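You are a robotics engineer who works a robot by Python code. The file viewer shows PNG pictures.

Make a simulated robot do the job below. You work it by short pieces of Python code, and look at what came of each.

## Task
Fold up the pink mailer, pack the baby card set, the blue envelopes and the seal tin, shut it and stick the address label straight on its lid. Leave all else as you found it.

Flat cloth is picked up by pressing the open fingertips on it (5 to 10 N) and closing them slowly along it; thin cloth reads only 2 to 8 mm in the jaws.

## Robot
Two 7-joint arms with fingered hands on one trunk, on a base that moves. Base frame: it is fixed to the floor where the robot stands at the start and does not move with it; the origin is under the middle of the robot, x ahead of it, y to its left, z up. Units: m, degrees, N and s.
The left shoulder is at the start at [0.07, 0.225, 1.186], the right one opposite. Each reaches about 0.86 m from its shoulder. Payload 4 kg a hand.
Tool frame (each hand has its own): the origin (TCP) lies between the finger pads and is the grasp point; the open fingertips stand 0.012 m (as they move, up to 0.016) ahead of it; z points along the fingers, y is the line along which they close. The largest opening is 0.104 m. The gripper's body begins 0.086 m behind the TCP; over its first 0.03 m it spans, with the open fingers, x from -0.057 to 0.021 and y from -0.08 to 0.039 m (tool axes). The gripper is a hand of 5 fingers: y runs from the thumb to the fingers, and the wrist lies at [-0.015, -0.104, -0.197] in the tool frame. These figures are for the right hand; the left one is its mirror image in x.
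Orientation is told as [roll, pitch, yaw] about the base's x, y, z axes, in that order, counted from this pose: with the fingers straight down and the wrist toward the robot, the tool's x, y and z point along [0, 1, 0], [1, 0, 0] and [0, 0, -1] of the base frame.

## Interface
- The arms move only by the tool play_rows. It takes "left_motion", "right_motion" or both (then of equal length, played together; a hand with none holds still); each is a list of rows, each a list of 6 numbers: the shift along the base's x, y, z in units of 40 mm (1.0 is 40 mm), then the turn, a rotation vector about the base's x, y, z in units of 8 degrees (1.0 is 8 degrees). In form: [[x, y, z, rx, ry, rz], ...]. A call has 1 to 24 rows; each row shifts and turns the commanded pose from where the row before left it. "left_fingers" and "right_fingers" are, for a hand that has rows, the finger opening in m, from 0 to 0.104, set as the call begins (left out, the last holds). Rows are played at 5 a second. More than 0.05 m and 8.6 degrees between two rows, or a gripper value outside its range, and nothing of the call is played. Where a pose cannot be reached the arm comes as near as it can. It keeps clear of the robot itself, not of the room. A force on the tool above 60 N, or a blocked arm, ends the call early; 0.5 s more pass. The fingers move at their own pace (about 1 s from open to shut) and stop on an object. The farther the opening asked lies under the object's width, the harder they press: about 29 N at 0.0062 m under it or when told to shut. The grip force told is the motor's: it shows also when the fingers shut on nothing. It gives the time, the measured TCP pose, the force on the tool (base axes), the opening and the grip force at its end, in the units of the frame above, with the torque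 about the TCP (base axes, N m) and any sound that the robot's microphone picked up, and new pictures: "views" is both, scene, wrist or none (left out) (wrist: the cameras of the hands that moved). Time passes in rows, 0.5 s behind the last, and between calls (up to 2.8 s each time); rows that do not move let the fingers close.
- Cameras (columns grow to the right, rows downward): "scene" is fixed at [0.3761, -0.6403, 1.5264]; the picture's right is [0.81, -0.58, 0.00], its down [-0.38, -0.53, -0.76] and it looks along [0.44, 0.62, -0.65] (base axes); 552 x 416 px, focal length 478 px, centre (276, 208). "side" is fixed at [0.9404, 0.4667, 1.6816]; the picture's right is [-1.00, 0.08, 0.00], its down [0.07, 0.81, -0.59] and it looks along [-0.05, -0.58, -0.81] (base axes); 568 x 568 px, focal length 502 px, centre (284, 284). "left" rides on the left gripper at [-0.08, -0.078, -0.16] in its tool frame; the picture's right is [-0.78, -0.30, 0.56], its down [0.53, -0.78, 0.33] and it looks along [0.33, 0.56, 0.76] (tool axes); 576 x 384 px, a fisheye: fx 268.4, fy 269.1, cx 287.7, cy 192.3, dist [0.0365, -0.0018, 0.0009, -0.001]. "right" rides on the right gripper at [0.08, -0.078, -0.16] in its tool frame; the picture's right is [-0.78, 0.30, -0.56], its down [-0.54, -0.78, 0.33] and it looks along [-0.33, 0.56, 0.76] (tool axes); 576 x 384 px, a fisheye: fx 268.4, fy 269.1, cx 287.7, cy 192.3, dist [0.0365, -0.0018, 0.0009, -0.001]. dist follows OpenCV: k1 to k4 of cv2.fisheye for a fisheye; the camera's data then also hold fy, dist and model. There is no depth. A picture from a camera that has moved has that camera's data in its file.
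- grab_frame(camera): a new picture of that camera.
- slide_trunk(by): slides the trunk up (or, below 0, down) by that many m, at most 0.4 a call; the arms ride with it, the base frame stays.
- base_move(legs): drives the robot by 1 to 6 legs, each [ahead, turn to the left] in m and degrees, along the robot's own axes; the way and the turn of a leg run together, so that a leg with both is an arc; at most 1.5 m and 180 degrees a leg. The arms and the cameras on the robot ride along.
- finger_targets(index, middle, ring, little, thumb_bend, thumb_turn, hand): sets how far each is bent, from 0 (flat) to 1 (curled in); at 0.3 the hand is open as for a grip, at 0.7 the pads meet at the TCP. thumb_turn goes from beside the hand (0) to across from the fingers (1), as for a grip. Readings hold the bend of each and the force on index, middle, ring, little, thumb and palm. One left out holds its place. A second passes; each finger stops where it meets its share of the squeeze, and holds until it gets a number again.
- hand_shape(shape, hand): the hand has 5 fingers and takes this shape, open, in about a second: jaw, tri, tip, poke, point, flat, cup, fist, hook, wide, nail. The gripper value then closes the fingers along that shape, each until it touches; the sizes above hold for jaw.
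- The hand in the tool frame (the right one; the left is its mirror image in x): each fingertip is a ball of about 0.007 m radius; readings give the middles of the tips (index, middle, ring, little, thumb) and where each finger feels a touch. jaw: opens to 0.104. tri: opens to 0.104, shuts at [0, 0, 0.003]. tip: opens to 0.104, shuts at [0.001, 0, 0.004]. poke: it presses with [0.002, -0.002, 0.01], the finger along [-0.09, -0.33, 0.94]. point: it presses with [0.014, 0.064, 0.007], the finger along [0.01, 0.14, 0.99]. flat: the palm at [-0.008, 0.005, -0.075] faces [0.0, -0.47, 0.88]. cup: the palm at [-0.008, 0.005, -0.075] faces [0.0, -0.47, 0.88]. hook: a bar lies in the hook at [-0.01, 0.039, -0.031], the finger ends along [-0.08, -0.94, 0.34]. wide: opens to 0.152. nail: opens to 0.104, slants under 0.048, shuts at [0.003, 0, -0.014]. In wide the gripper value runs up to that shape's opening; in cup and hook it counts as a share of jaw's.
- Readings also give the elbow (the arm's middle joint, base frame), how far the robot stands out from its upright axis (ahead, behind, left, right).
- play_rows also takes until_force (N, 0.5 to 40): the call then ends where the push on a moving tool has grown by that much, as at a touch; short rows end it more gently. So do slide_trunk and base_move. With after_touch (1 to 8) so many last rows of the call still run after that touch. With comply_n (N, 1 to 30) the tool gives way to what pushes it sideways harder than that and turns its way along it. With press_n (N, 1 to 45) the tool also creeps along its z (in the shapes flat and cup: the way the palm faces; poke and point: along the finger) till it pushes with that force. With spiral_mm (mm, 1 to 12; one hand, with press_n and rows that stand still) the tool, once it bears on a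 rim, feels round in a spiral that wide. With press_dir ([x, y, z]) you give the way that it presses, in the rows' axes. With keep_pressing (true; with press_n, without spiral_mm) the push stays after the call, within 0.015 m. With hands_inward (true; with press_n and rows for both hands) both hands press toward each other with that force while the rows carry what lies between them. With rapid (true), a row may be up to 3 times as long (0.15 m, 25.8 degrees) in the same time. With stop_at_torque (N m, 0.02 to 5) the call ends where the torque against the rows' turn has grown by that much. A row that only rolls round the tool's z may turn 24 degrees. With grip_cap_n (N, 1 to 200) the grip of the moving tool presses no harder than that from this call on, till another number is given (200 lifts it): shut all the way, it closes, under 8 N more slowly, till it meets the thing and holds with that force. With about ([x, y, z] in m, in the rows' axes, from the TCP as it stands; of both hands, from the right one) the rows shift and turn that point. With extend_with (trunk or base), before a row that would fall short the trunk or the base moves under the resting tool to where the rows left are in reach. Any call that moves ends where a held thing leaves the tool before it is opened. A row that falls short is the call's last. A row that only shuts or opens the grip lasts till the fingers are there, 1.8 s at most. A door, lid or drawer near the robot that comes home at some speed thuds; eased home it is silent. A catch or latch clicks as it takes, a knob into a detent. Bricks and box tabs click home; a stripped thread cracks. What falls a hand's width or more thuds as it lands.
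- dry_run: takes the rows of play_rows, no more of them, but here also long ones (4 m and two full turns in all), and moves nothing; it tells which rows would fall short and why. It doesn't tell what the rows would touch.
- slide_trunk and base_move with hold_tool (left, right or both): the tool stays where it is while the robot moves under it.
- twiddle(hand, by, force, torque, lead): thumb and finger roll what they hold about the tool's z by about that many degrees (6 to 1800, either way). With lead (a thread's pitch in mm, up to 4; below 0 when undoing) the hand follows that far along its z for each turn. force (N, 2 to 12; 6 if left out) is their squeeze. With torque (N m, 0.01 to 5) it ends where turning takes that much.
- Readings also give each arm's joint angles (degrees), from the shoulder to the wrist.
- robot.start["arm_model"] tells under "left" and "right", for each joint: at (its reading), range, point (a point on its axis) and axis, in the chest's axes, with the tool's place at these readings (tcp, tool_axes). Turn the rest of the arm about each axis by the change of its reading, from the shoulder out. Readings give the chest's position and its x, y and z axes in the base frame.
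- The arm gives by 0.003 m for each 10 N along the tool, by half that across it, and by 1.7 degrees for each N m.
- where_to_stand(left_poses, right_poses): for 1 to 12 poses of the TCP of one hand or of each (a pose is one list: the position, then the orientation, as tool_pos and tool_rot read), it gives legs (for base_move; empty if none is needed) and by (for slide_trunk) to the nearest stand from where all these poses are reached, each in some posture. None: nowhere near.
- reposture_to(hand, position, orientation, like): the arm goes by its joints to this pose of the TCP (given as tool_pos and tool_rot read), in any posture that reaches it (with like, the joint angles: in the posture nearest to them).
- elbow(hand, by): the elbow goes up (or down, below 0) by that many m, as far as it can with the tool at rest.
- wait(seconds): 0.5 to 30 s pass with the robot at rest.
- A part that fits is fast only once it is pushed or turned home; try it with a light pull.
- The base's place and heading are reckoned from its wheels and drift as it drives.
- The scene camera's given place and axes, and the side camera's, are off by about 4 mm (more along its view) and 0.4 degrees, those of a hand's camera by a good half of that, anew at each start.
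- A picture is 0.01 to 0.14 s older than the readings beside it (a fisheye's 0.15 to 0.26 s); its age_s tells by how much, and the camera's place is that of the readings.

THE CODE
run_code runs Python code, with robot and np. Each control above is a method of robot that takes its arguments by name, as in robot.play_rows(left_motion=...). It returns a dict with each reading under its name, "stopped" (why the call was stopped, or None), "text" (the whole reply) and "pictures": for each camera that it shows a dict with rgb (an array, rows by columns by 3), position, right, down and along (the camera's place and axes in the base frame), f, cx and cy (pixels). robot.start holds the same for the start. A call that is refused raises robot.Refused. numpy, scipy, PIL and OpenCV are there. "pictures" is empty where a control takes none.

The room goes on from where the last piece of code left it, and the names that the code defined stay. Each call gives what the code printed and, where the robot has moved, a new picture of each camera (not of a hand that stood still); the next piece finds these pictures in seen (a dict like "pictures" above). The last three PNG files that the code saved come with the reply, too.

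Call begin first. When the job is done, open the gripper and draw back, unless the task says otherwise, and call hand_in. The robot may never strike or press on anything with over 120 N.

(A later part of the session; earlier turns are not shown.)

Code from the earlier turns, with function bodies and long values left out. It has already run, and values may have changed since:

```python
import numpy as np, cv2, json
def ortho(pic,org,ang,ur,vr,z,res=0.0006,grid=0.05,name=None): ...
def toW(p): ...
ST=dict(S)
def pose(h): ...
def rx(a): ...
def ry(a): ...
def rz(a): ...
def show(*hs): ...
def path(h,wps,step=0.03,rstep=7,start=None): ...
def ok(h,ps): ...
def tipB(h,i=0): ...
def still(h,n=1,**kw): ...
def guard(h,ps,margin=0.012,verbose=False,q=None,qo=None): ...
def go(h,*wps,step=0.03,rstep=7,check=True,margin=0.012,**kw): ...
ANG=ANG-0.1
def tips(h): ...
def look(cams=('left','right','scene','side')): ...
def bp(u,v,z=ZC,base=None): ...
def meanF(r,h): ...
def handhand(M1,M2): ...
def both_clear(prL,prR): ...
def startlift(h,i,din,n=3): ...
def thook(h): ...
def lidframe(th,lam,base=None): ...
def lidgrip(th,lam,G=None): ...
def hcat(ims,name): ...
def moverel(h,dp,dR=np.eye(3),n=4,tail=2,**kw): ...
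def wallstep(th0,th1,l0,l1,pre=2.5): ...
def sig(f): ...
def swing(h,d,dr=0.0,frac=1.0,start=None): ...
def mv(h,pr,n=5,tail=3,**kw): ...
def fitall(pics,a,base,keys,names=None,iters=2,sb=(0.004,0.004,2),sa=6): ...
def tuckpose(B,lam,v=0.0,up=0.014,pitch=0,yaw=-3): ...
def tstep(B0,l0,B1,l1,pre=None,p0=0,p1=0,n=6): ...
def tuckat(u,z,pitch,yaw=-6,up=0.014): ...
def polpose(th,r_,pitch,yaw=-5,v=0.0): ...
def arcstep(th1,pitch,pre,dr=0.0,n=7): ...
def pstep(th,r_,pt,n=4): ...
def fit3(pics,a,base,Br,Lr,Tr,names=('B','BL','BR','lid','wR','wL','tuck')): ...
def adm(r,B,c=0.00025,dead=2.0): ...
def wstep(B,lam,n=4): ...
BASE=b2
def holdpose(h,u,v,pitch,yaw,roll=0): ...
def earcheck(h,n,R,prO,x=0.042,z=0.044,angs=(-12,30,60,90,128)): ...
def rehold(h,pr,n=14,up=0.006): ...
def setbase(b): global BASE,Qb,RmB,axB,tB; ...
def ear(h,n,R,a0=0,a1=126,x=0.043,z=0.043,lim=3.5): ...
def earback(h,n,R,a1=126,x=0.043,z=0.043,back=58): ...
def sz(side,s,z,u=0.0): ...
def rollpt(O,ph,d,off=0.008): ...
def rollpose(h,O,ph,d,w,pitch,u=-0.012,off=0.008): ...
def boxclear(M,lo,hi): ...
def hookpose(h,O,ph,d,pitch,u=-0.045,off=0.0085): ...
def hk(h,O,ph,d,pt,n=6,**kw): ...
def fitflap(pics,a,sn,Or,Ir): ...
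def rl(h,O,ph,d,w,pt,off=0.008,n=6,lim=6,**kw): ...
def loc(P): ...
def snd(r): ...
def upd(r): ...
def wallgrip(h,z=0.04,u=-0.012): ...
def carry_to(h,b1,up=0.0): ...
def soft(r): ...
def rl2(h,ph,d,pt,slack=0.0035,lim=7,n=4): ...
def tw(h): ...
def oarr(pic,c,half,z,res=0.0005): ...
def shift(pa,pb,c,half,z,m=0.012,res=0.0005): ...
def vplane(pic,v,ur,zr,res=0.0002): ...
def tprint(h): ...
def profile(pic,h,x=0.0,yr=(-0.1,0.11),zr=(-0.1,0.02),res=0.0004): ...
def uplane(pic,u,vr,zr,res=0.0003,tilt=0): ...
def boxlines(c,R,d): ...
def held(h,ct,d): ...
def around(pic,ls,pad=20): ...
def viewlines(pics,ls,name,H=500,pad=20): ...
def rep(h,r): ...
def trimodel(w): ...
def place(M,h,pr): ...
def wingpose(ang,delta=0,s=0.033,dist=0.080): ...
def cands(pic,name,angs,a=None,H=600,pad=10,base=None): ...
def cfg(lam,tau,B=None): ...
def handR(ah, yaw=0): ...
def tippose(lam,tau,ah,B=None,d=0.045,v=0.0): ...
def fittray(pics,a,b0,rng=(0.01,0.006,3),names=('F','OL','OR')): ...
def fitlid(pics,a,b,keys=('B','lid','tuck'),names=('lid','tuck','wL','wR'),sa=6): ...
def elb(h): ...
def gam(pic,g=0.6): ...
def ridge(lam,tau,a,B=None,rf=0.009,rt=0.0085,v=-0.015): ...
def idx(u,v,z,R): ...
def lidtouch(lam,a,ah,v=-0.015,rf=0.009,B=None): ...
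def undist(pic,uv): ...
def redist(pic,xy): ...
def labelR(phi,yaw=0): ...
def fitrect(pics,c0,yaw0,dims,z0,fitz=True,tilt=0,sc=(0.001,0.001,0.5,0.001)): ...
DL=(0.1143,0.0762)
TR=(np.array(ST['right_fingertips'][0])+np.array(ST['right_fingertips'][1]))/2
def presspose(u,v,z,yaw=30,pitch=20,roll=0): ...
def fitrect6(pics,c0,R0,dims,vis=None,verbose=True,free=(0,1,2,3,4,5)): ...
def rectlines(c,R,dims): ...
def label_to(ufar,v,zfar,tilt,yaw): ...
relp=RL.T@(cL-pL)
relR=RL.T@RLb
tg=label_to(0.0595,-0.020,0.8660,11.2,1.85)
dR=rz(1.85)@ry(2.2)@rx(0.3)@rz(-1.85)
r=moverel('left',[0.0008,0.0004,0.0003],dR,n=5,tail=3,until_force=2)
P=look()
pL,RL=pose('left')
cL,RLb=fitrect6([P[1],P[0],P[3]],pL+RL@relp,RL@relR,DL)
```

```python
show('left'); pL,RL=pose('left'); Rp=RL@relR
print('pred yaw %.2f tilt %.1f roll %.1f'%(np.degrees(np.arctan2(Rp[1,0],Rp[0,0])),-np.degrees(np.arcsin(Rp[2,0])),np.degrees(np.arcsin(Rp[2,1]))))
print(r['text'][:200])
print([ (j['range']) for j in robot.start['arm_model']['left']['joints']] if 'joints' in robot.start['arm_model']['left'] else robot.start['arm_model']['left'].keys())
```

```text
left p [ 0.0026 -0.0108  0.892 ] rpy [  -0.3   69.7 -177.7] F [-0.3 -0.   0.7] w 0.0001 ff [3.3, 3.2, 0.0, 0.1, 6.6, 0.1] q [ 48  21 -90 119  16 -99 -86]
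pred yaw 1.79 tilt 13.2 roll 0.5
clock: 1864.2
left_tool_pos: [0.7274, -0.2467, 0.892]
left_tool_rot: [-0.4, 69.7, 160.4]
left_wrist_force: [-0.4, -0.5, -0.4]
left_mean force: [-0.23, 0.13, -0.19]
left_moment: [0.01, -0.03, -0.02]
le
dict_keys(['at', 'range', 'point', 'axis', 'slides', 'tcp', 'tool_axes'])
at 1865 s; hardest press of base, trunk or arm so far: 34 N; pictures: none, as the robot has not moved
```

```python
def labelnow(save=True):
    global P,cL,RLb,relp,relR
    P=look()
    pL,RL=pose('left'); cL,RLb=fitrect6([P[1],P[0],P[3]],pL+RL@relp,RL@relR,DL)
    relp=RL.T@(cL-pL); relR=RL.T@RLb
    print('far',loc(cL+RLb@np.array([DL[0]/2,0,0])),'near',loc(cL-RLb@np.array([DL[0]/2,0,0])))
    if save:
        ortho(P[1],toW(bp(0,0,0.8645))[:2],ANG+BASE[2],(-0.09,0.09),(-0.12,0.12),0.8660,res=0.00025,grid=0.02).save('b.png')
pL,RL=pose('left'); relp=RL.T@(cL-pL); relR=RL.T@RLb
r=moverel('left',[0,0,0.0015],n=2,tail=1)
r=moverel('left',[0,0.0004,0],rz(-1.8)@rx(-0.5),n=5,tail=3); rep('left',r)
labelnow()
```

```text
[ 0.0039 -0.0108  0.8936] F [0.2 0.  0. ] M [-0.03 -0.   -0.02] [3.1, 3.3, 0.0, 0.0, 6.5, 0.1]
c [ 0.0548 -0.0091  0.8816] loc [ 0.0032 -0.0201  0.0803] yaw 1.50 tilt 13.7 roll -1.5 4.18
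far [ 0.0587 -0.0205  0.0667] near [-0.0523 -0.0198  0.0939]
at 1868 s; hardest press of base, trunk or arm so far: 34 N; pictures: scene, side, b.png
```

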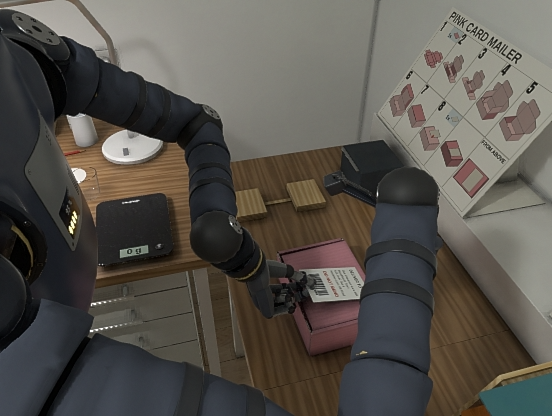

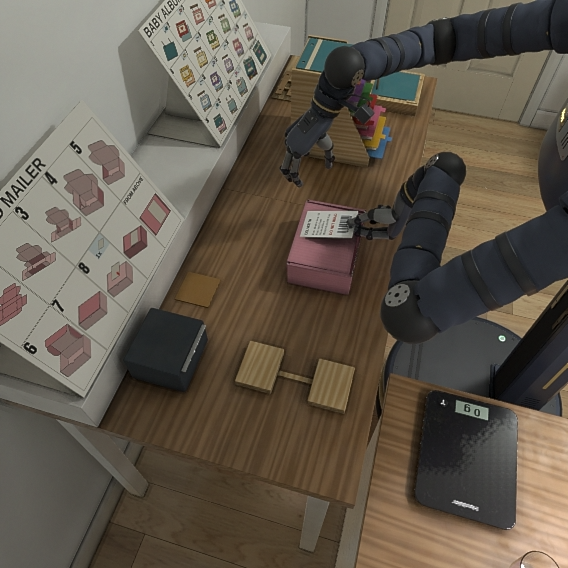

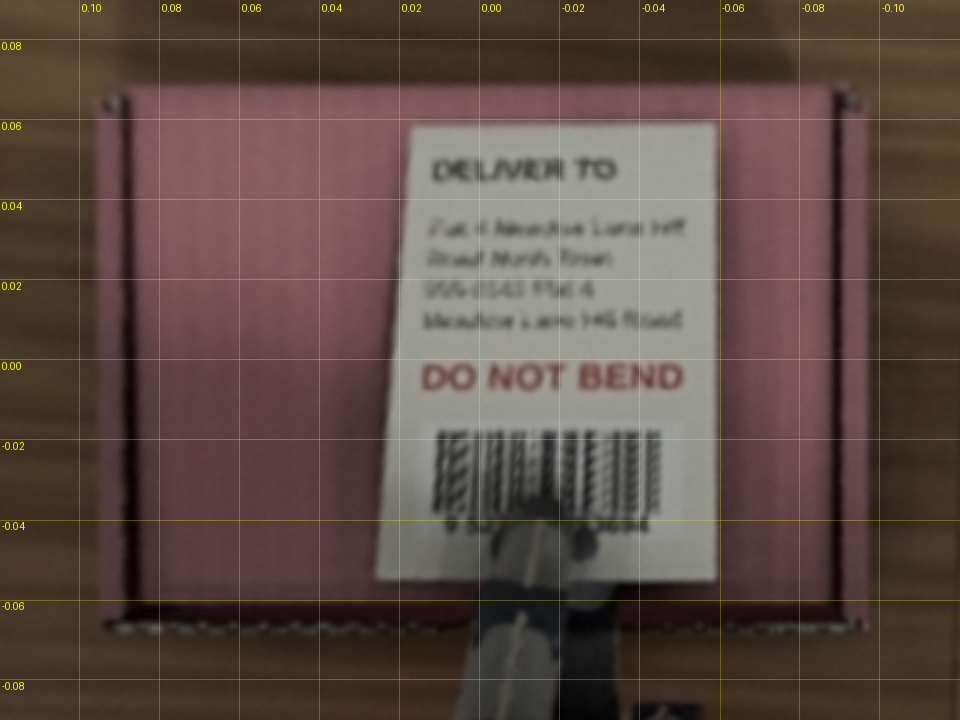

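```python
r=moverel('left',[0,0.0003,-0.0022],rx(0.3),n=3,tail=3,until_force=1.5); rep('left',r)
labelnow()
for zz in (0.92,0.89,0.877):
    pr=presspose(0.046,-0.02,zz,42,15)
    print(zz,handhand(place(trimodel(0.06),'right',pr),place(trimodel(0.0),'left',pose('left'))),both_clear(pose('left'),pr))
```

```text
[ 0.0049 -0.0104  0.8906] F [-0.2 -0.2  0.2] M [0.04 0.01 0.02] [3.0, 3.5, 0.0, 0.0, 6.7, 0.0]
c [ 0.0551 -0.0093  0.8776] loc [ 0.0035 -0.0203  0.0763] yaw 1.74 tilt 12.8 roll -1.2 4.17
far [ 0.0592 -0.0204  0.0637] near [-0.0523 -0.0202  0.0889]
0.92 58 (75, ('fore2', 'right cam'), np.float64(0.0), np.float64(0.0), [49, 22, -91, 119, 16, -97, -87], [58, 17, -68, 94, 51, -82, 24])
0.89 45 (61, ('wrist', 'right cam'), np.float64(0.0), np.float64(0.0001), [49, 22, -91, 119, 16, -97, -87], [56, 17, -69, 92, 49, -79, 23])
0.877 40 (54, ('wrist', 'right cam'), np.float64(0.0), np.float64(0.0001), [49, 22, -91, 119, 16, -97, -87], [55, 17, -70, 91, 48, -77, 23])
at 1870 s; hardest press of base, trunk or arm so far: 34 N; pictures: scene, side, b.png
```

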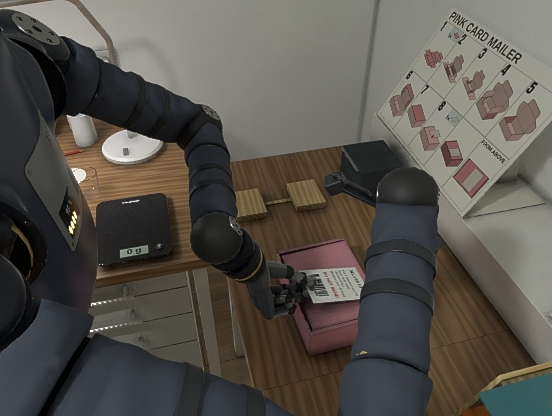

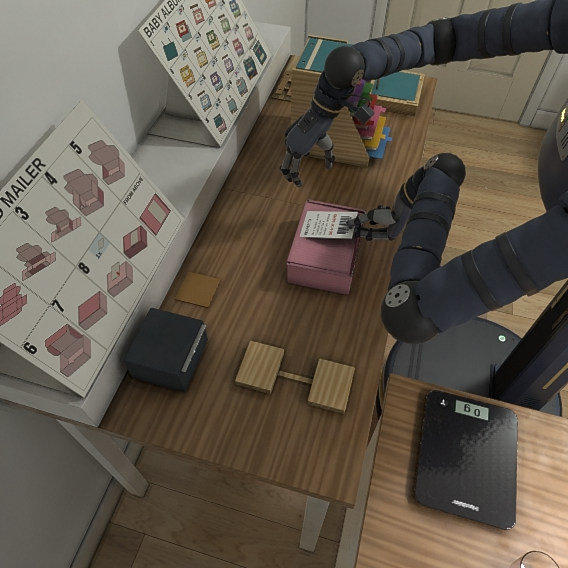

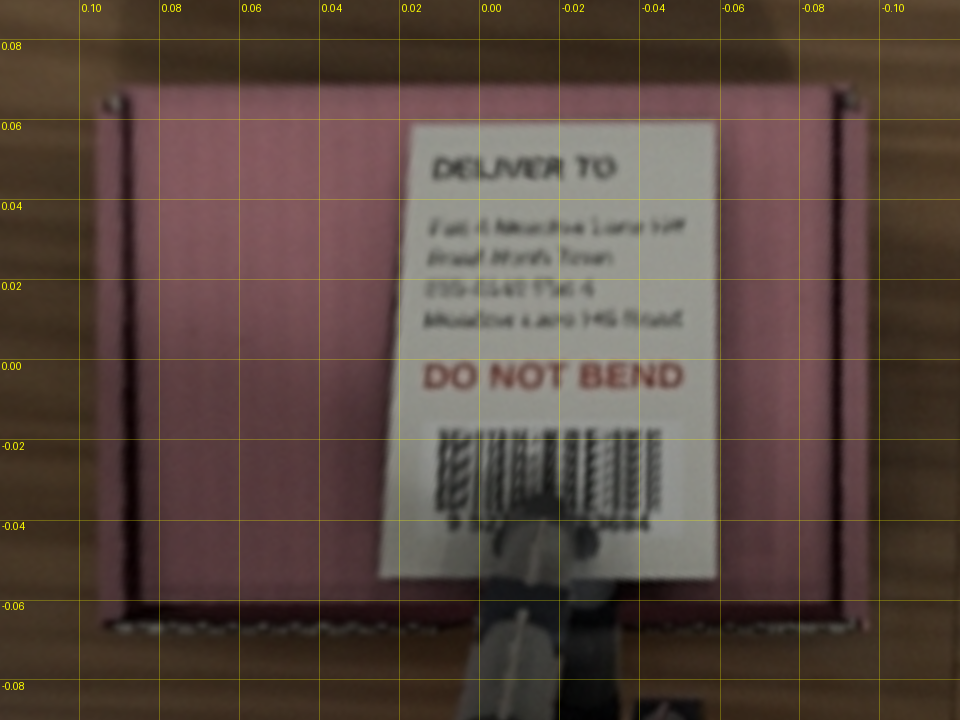

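```python
r=go('right',presspose(0.048,-0.02,0.915,42,15),presspose(0.048,-0.02,0.888,42,15),step=0.015)
r=still('right',2); rep('right',r); tprint('right')
r=moverel('right',[0,0,-0.014],n=10,tail=0,until_force=1.5); rep('right',r); tprint('right'); tprint('left')
labelnow()
```

```text
[ 0.0754 -0.0323  0.9017] F [ 0.1 -0.4  0.4] M [-0.01 -0.01  0.02] [0.0, 0.0, 0.0, 0.0, 0.0, 0.0]
ff [0.0, 0.0, 0.0, 0.0, 0.0, 0.0] w 0.0601 tips [[0.0949, -0.0011, 0.8881], [0.1072, -0.0146, 0.8884], [0.0987, -0.0452, 0.9562], [0.0484, -0.0585, 0.9087]]
touch [[0.0853, -0.0046, 0.8924], None, None, None]
STOPPED: stopped in row 9 (right hand): the force on the tool changed by as much as was asked; the commanded pose now lies on the row's line, as far along as the tool got
[ 0.0741 -0.0332  0.8922] F [-0.6 -0.2  1.1] M [ 0.02 -0.01 -0.03] [1.1, 0.1, 0.0, 0.1, 0.0, 0.0]
ff [1.1, 0.1, 0.0, 0.1, 0.0, 0.0] w 0.0609 tips [[0.0936, -0.0021, 0.8787], [0.1059, -0.0155, 0.879], [0.0973, -0.0463, 0.9467], [0.0471, -0.0595, 0.8991]]
touch [[0.0907, 0.0001, 0.8716], None, None, None]
ff [2.0, 4.5, 0.0, 0.0, 5.9, 0.0] w 0.0001 tips [[0.0059, -0.0021, 0.8832], [0.0067, -0.0194, 0.8852], [-0.0543, -0.0363, 0.9174], [0.0107, -0.0105, 0.8949]]
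touch [[0.0071, -0.0022, 0.8896], [0.0075, -0.0195, 0.8904], None, [0.0081, -0.011, 0.89]]
c [ 0.0554 -0.0102  0.8764] loc [ 0.0037 -0.0212  0.0751] yaw 1.47 tilt 13.2 roll -0.7 3.82
far [ 0.0593 -0.0216  0.0621] near [-0.052  -0.0208  0.0881]
at 1875 s; hardest press of base, trunk or arm so far: 34 N; pictures: scene, right, side, b.png
```

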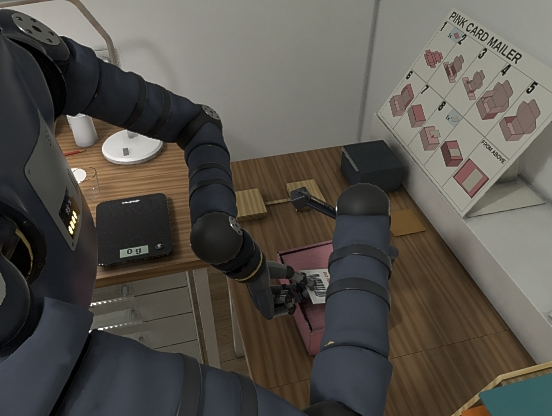

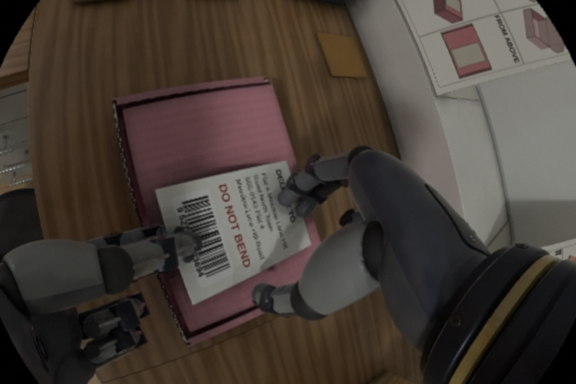

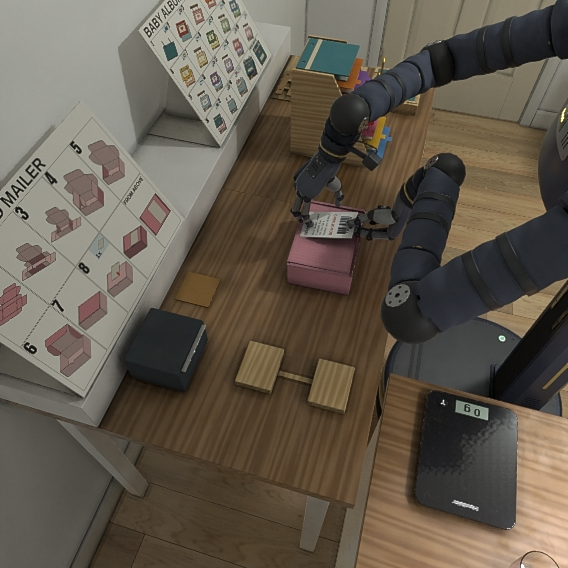

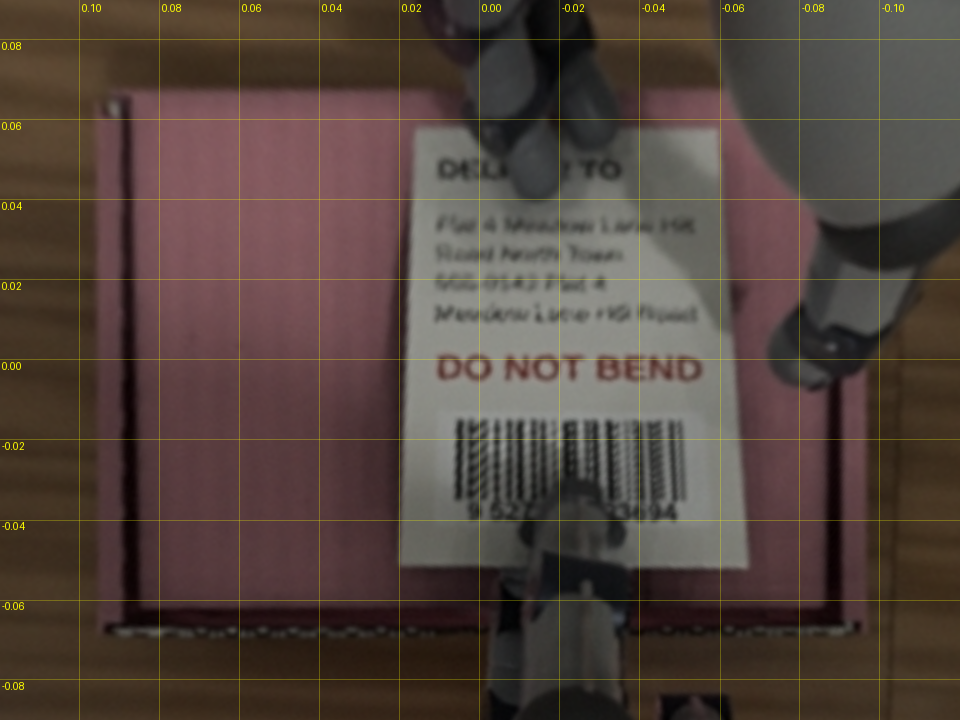

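```python
r=still('right',4,press_n=2.5,press_dir=[0,0,-1],keep_pressing=True); rep('right',r); tprint('right')
r=upd(robot.finger_targets(hand='left',thumb_bend=0.6)); print(r['stopped']); tprint('left'); tips('left')
labelnow(); show()
```

```text
[ 0.0742 -0.033   0.8919] F [-0.1 -0.2  1.8] M [ 0.05 -0.04  0.01] [1.8, 0.1, 0.1, 0.0, 0.1, 0.0]
ff [1.8, 0.1, 0.1, 0.0, 0.1, 0.0] w 0.0608 tips [[0.0928, -0.002, 0.8781], [0.106, -0.0153, 0.8787], [0.0974, -0.046, 0.9464], [0.0472, -0.0592, 0.8988]]
touch [[0.0907, 0.0008, 0.8716], None, None, None]
None
ff [0.1, 0.8, 0.0, 0.1, 0.0, 0.0] w 0.0118 tips [[0.0057, -0.0021, 0.8832], [0.0065, -0.0194, 0.8853], [-0.0545, -0.0363, 0.9174], [0.0137, -0.0112, 0.9074]]
touch [None, [0.0089, -0.0197, 0.8902], None, None]
left [0.7, 0.7, 1.0, 1.0, 0.62, 1.0] [[-8, 7, 4], [9, 4, 4], [25, -4, -65], [37, -6, -71], [1, -19, 3]]
c [ 0.0549 -0.0105  0.877 ] loc [ 0.0032 -0.0215  0.0757] yaw 1.27 tilt 13.9 roll -1.0 3.85
far [ 0.0587 -0.022   0.062 ] near [-0.0522 -0.0209  0.0895]
left p [ 0.0046 -0.0104  0.8907] rpy [   0.6   69.4 -178.4] F [-1.1  0.1 -0.1] w 0.0115 ff [0.2, 0.7, 0.1, 0.0, 0.1, 0.0] q [ 49  22 -91 119  16 -97 -87]
right p [ 0.0738 -0.0328  0.8929] rpy [ 0.2 14.8 44.1] F [ 0.6 -0.3  2.5] w 0.0619 ff [2.7, 0.1, 0.0, 0.1, 0.1, 0.1] q [ 55  17 -69  91  48 -77  22]
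at 1877 s; hardest press of base, trunk or arm so far: 34 N; pictures: scene, left, side, b.png
```

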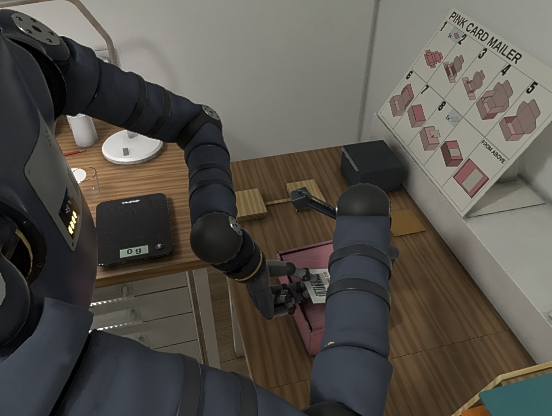

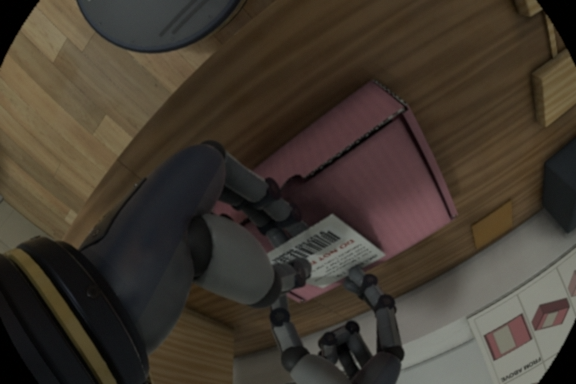

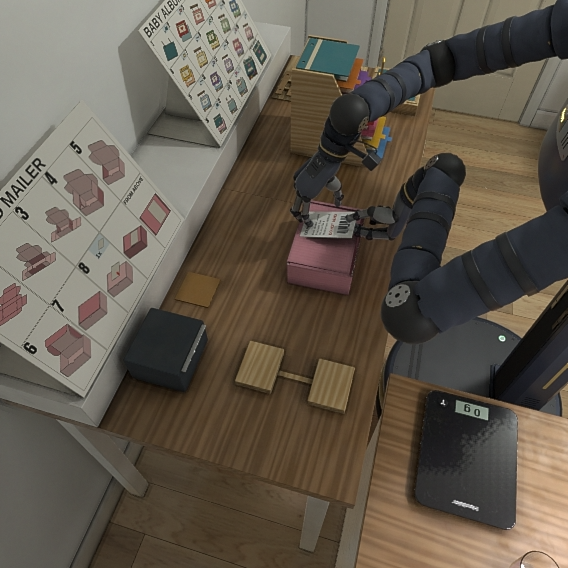

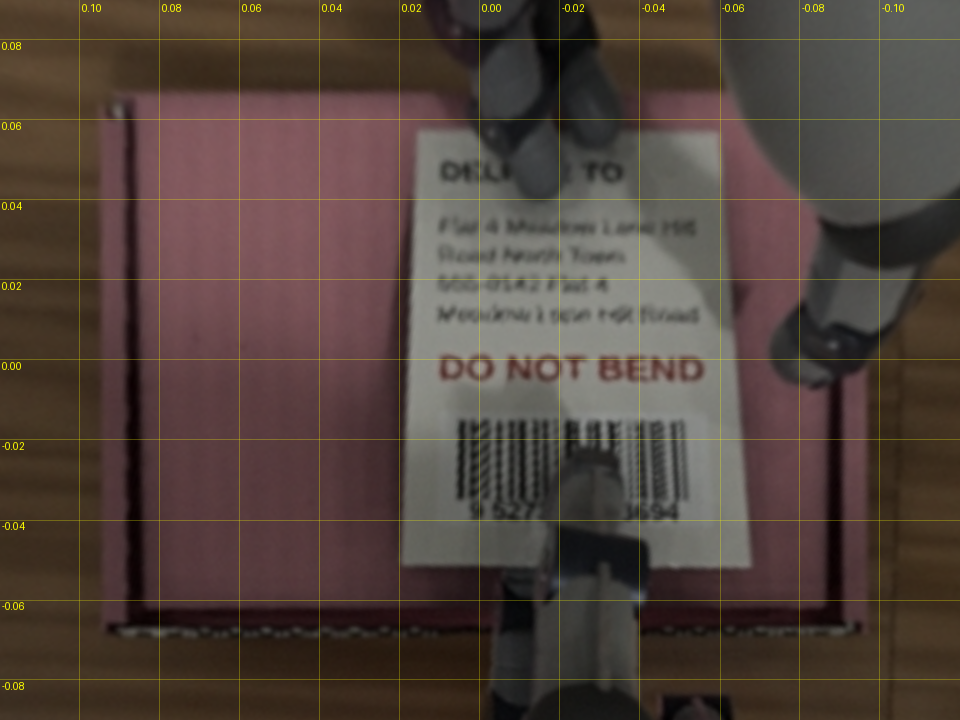

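```python
pL,RL=pose('left'); d=rz(1.85)@np.array([-1,0,0.])
ps=path('left',[(pL+d*0.026,RL)],0.002,7); print(len(ps),guard('left',ps,0.012,verbose=True),ok('left',ps))
r=moverel('left',d*0.006,n=5,tail=2); rep('left',r); tprint('left')
P=look(); cL,RLb=fitrect6([P[1],P[0],P[3]],cL,RLb,DL)
print('far',loc(cL+RLb@np.array([DL[0]/2,0,0])),'near',loc(cL-RLb@np.array([DL[0]/2,0,0])))
ortho(P[1],toW(bp(0,0,0.8645))[:2],ANG+BASE[2],(-0.09,0.09),(-0.12,0.12),0.8650,res=0.00025,grid=0.02).save('b.png'); show('right')
```

```text
clearance 0.058 ('wrist', 'right cam', 0) of 14 err 0.0000 q [  47   22  -92  122   14 -100  -85] elb [-0.14  0.28  1.04]
14 True True
[-0.0006 -0.0102  0.8914] F [ 0.  -0.2 -0.2] M [-0.01  0.02  0.  ] [0.2, 0.3, 0.1, 0.0, 0.1, 0.0]
ff [0.2, 0.3, 0.1, 0.0, 0.1, 0.0] w 0.0115 tips [[0.0005, -0.0019, 0.8839], [0.0016, -0.0187, 0.8846], [-0.0596, -0.0361, 0.9181], [0.0084, -0.0118, 0.9082]]
touch [None, [0.0037, -0.0189, 0.8908], None, None]
c [ 0.0536 -0.0091  0.8788] loc [ 0.0019 -0.0201  0.0775] yaw 1.25 tilt 14.8 roll -0.5 3.79
far [ 0.0572 -0.0207  0.063 ] near [-0.0534 -0.0195  0.0921]
right p [ 0.0751 -0.0307  0.8907] rpy [ 0.2 14.8 44.1] F [ 0.6 -1.   2. ] w 0.0611 ff [2.8, 0.0, 0.0, 0.0, 0.1, 0.1] q [ 55  17 -69  91  48 -77  22]
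at 1880 s; hardest press of base, trunk or arm so far: 34 N; pictures: scene, left, side, b.png
```

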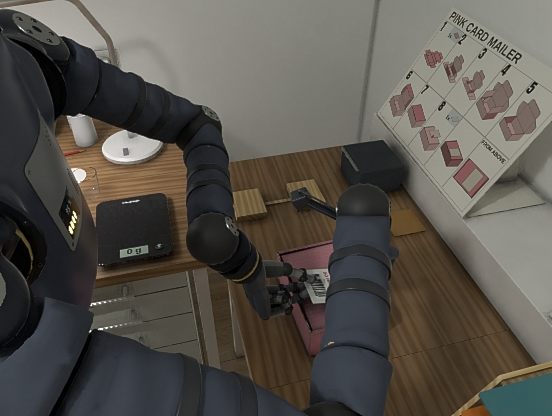

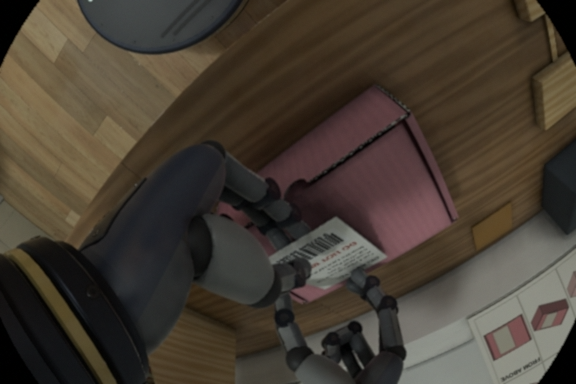

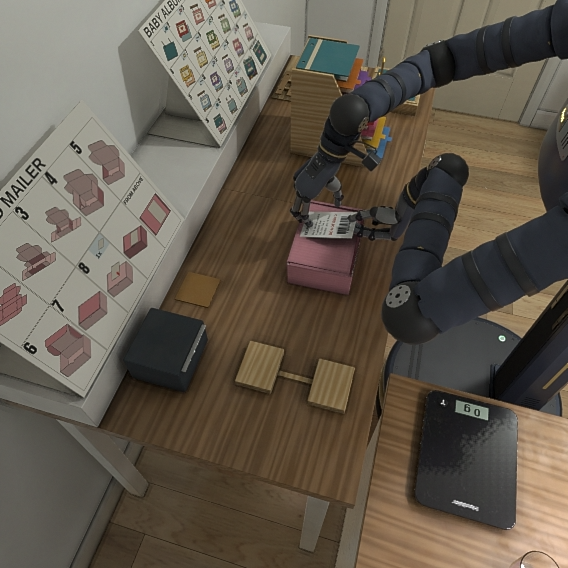

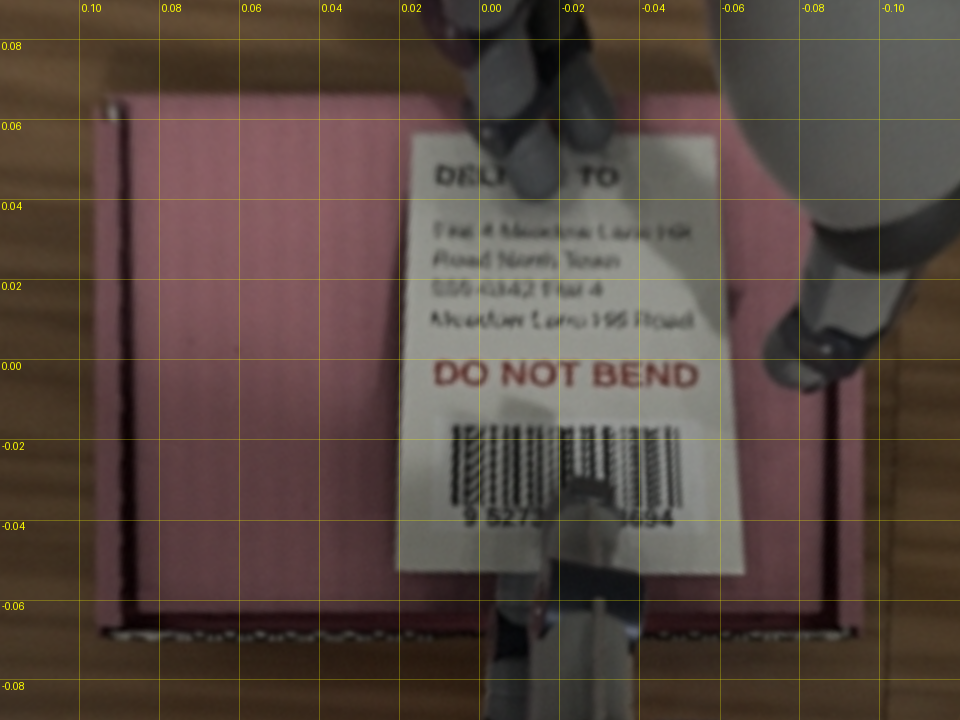

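```python
r=moverel('left',d*0.018+np.array([0,0,-0.003]),n=18,tail=3); rep('left',r); tprint('left')
P=look(); cL,RLb=fitrect6([P[1],P[0],P[3]],bp(0.002,-0.0205,0.8655),rz(1.5),DL)
print('far',loc(cL+RLb@np.array([DL[0]/2,0,0])),'near',loc(cL-RLb@np.array([DL[0]/2,0,0])))
ortho(P[1],toW(bp(0,0,0.8645))[:2],ANG+BASE[2],(-0.09,0.09),(-0.12,0.12),0.8650,res=0.00025,grid=0.02).save('b.png'); show('right'); tprint('right'); print(r['text'][-300:])
```

```text
[-0.0171 -0.0121  0.8878] F [-0.   0.1  0. ] M [ 0.01 -0.02  0.  ] [0.1, 0.0, 0.0, 0.1, 0.0, 0.0]
ff [0.1, 0.0, 0.0, 0.1, 0.0, 0.0] w 0.013 tips [[-0.016, -0.0038, 0.8803], [-0.0149, -0.0216, 0.8818], [-0.0761, -0.038, 0.9145], [-0.0058, -0.014, 0.9055]]
touch [None, [-0.0125, -0.0206, 0.8879], None, None]
c [ 0.0512 -0.0095  0.8616] loc [-0.0005 -0.0204  0.0603] yaw 1.62 tilt -4.1 roll -0.2 4.0
far [ 0.0565 -0.0207  0.0644] near [-0.0575 -0.0202  0.0562]
right p [ 0.0747 -0.0314  0.8867] rpy [ 0.2 14.8 44.1] F [0.6 0.1 1.3] w 0.0613 ff [1.7, 0.7, 0.1, 0.1, 0.0, 0.0] q [ 54  17 -70  90  48 -77  22]
ff [1.7, 0.7, 0.1, 0.1, 0.0, 0.0] w 0.0613 tips [[0.0933, -0.0001, 0.873], [0.1064, -0.0136, 0.8735], [0.0979, -0.0445, 0.9412], [0.0477, -0.0578, 0.8936]]
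touch [[0.0967, -0.003, 0.8663], [0.1072, -0.0181, 0.8657], None, None]
travel left (down, up): [-0.751, 0.189]
robot x, y, heading: [0.3105, -0.1185, -21.5]
stands out: [0.582, 0.27, 0.386, 0.375]
chest position: [0.3092, -0.1218, 1.2561]
chest axes: [[0.9305, -0.3663, 0.0001], [0.3663, 0.9305, 0.0], [-0.0001, 0.0, 1.0]]
hardest press of base, trunk or arm so far: 34 N
at 1884 s; hardest press of base, trunk or arm so far: 34 N; pictures: scene, right, left, side, b.png
```

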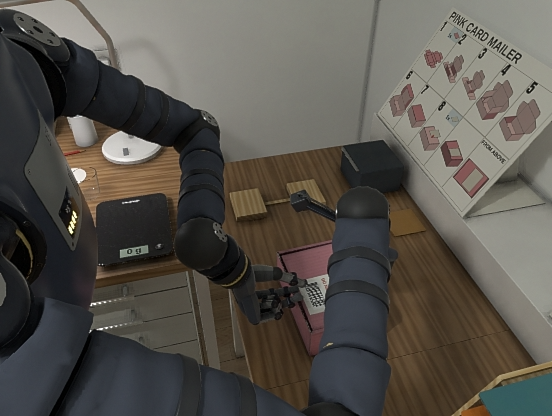

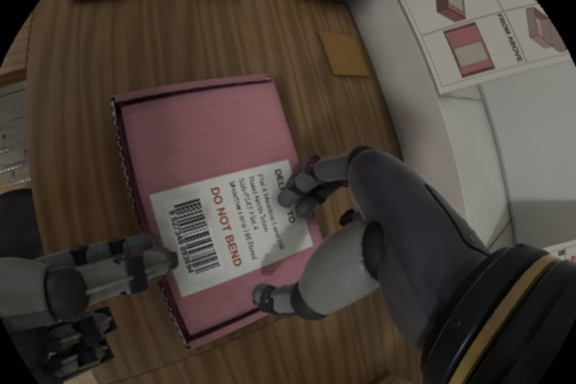

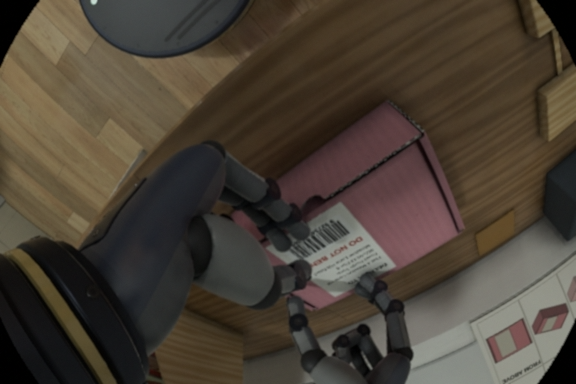

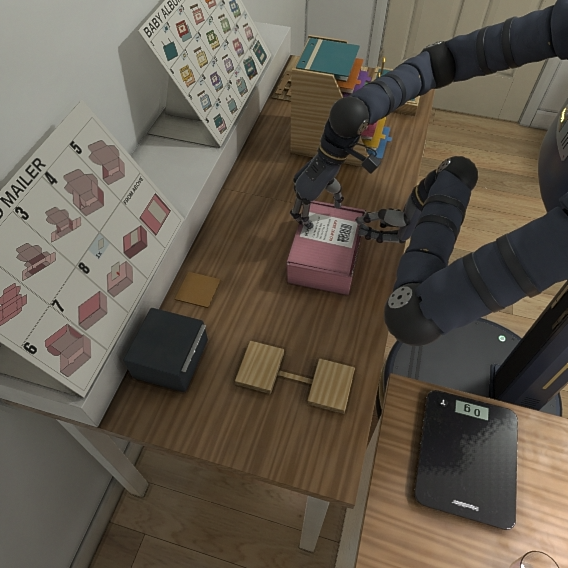

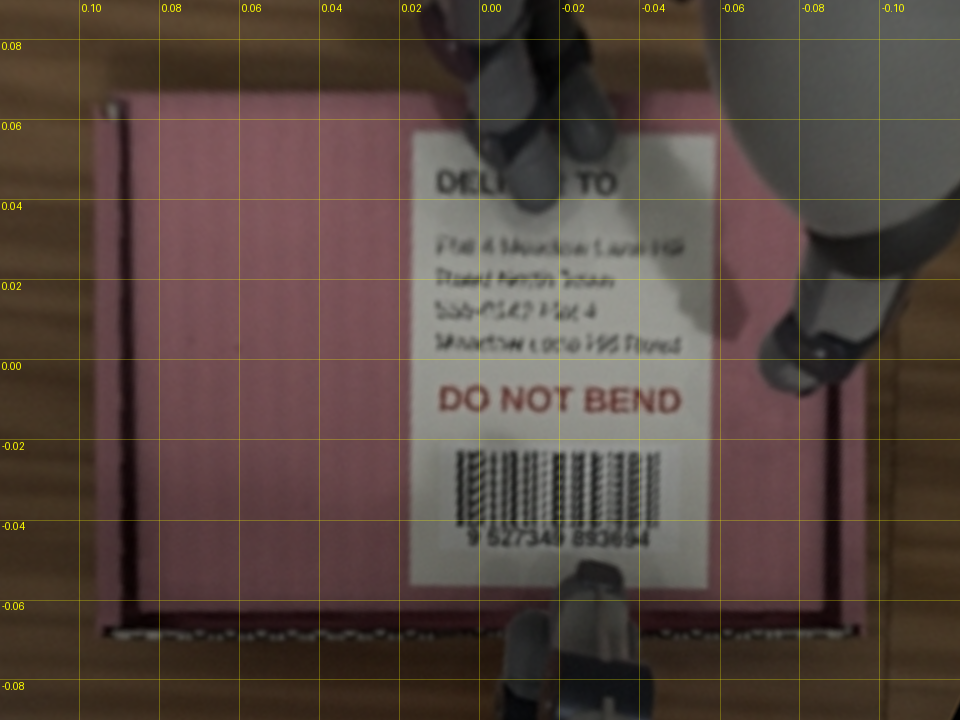

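```python
r=still('right',8,press_n=7,press_dir=[0,0,-1],keep_pressing=True); rep('right',r); tprint('right'); print([l for l in r['text'].split('\n') if not l.startswith(('left','right','chest','robot','stands','trunk'))])
pL,RL=pose('left')
r=go('left',(pL+np.array([-0.004,0.0,0.02]),RL),(pL+np.array([0.0,0.09,0.06]),RL),step=0.015); show()
P=look(); cL,RLb=fitrect6([P[1],P[0],P[3]],cL,RLb,DL)
ortho(P[1],toW(bp(0,0,0.8645))[:2],ANG+BASE[2],(-0.09,0.09),(-0.12,0.12),0.8630,res=0.00025,grid=0.02).save('b.png')
```

```text
[ 0.0748 -0.031   0.8862] F [ 0.3 -0.2  6.4] M [ 0.15 -0.17  0.  ] [4.4, 3.2, 0.1, 0.0, 0.0, 0.0]
ff [4.4, 3.2, 0.1, 0.0, 0.0, 0.0] w 0.0607 tips [[0.0948, -0.0009, 0.8728], [0.1052, -0.0142, 0.8731], [0.0976, -0.0444, 0.9408], [0.0478, -0.0574, 0.8927]]
touch [[0.0968, -0.0018, 0.865], [0.1063, -0.0179, 0.8654], None, None]
['clock: 1886.5', 'hardest press of base, trunk or arm so far: 34 N']
left p [-0.0199  0.0786  0.9479] rpy [   0.6   69.4 -178.4] F [ 0.3 -0.2 -0.4] w 0.013 ff [0.0, 0.0, 0.1, 0.0, 0.0, 0.0] q [ 51  39 -87 138  21 -99 -88]
right p [ 0.075  -0.0309  0.8867] rpy [ 0.2 14.2 44. ] F [-0.6 -0.   7.4] w 0.0623 ff [4.6, 2.4, 0.1, 0.1, 0.0, 0.0] q [ 54  17 -69  91  48 -76  22]
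c [ 0.0525 -0.0093  0.8634] loc [ 0.0008 -0.0203  0.0621] yaw 1.42 tilt -1.3 roll -0.7 3.62
at 1889 s; hardest press of base, trunk or arm so far: 34 N; pictures: scene, left, side, b.png
```

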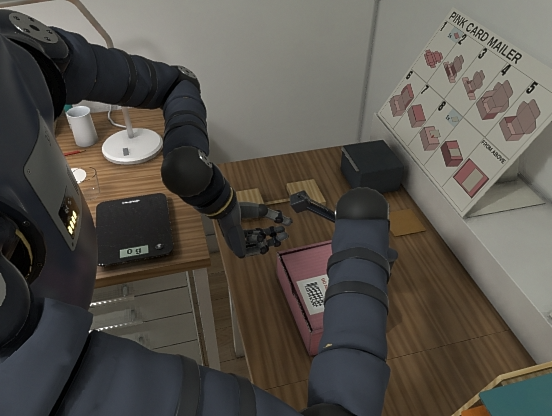

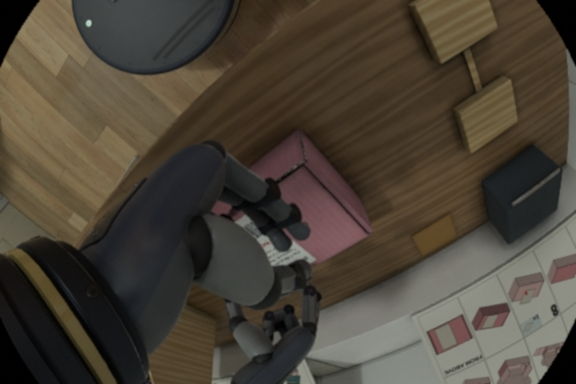

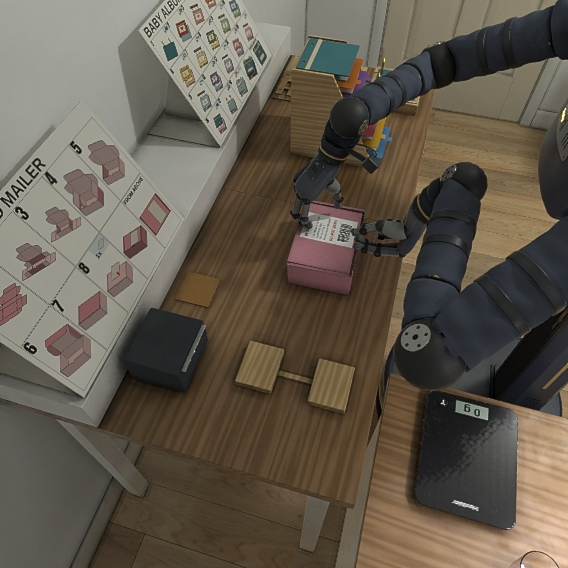

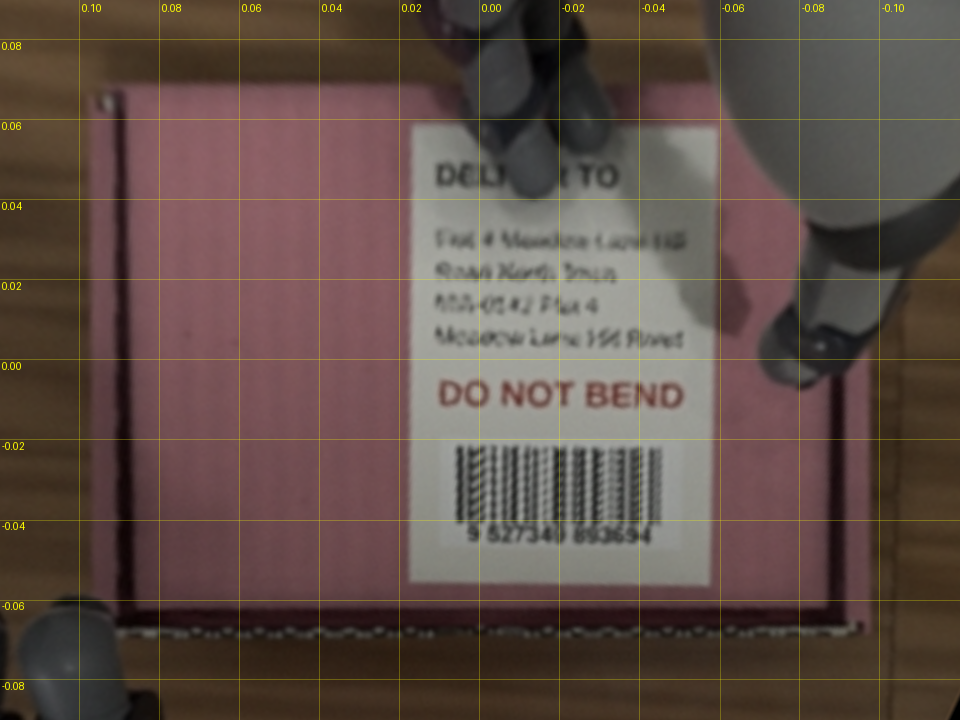

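```python
pL,RL=pose('left')
r=go('left',(np.array([0.05,0.17,1.0]),RL),step=0.02); show('left'); print(elb('left') if callable(elb) else '')
r=moverel('right',[0,0,0.015],n=4,tail=1)
def pressat(u,v,F=7,n=6):
    r=go('right',presspose(u,v,0.886,42,15),step=0.015)
    r=go('right',presspose(u,v,0.877,42,15),step=0.005,until_force=2)
    if not r['stopped']: r=moverel('right',[0,0,-0.012],n=8,tail=0,until_force=1.5)
    r=still('right',n,press_n=F,press_dir=[0,0,-1]); 
    print((u,v),'F',np.round(meanF(r,'right'),1),ST['right_finger forces'],'tips',loc(tipB('right',0)),loc(tipB('right',1)),[l for l in r['text'].split('\n') if 'sound' in l or 'heard' in l or 'click' in l])
    return r
print(handhand(place(trimodel(0.06),'right',presspose(-0.04,0.003,0.872,42,15)),place(trimodel(0.013),'left',pose('left'))),both_clear(pose('left'),presspose(-0.04,0.003,0.872,42,15)))
r=pressat(0.001,-0.02,7,8)
P=look(); cL,RLb=fitrect6([P[1],P[0],P[3]],cL,RLb,DL)
ortho(P[1],toW(bp(0,0,0.8645))[:2],ANG+BASE[2],(-0.09,0.09),(-0.12,0.12),0.8630,res=0.00025,grid=0.02).save('b.png')
```

```text
left p [0.0504 0.17   1.0012] rpy [   0.7   69.4 -178.2] F [-0.3 -0.7  0.4] w 0.013 ff [0.0, 0.0, 0.1, 0.0, 0.0, 0.0] q [  60   58  -77  135   38  -84 -103]
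[-0.198  0.447  1.163]
89 (74, ('wrist', 'right cam'), np.float64(0.0), np.float64(0.0), [60, 58, -77, 135, 39, -84, -103], [50, 18, -73, 107, 41, -84, 35])
STOPPED: stopped in row 5 (right hand): the force on the tool changed by as much as was asked; the commanded pose now lies on the row's line, as far along as the tool got
(0.001, -0.02) F [-0.3 -0.2  6.1] [7.1, 2.3, 0.0, 0.0, 0.0, 0.0] tips [-0.004  -0.0142  0.0707] [ 0.0079 -0.0265  0.0714] []
c [ 0.0518 -0.0095  0.8632] loc [ 0.0001 -0.0204  0.0619] yaw 0.95 tilt -1.9 roll -1.1 2.87
at 1899 s; hardest press of base, trunk or arm so far: 34 N; pictures: scene, right, left, side, b.png
```

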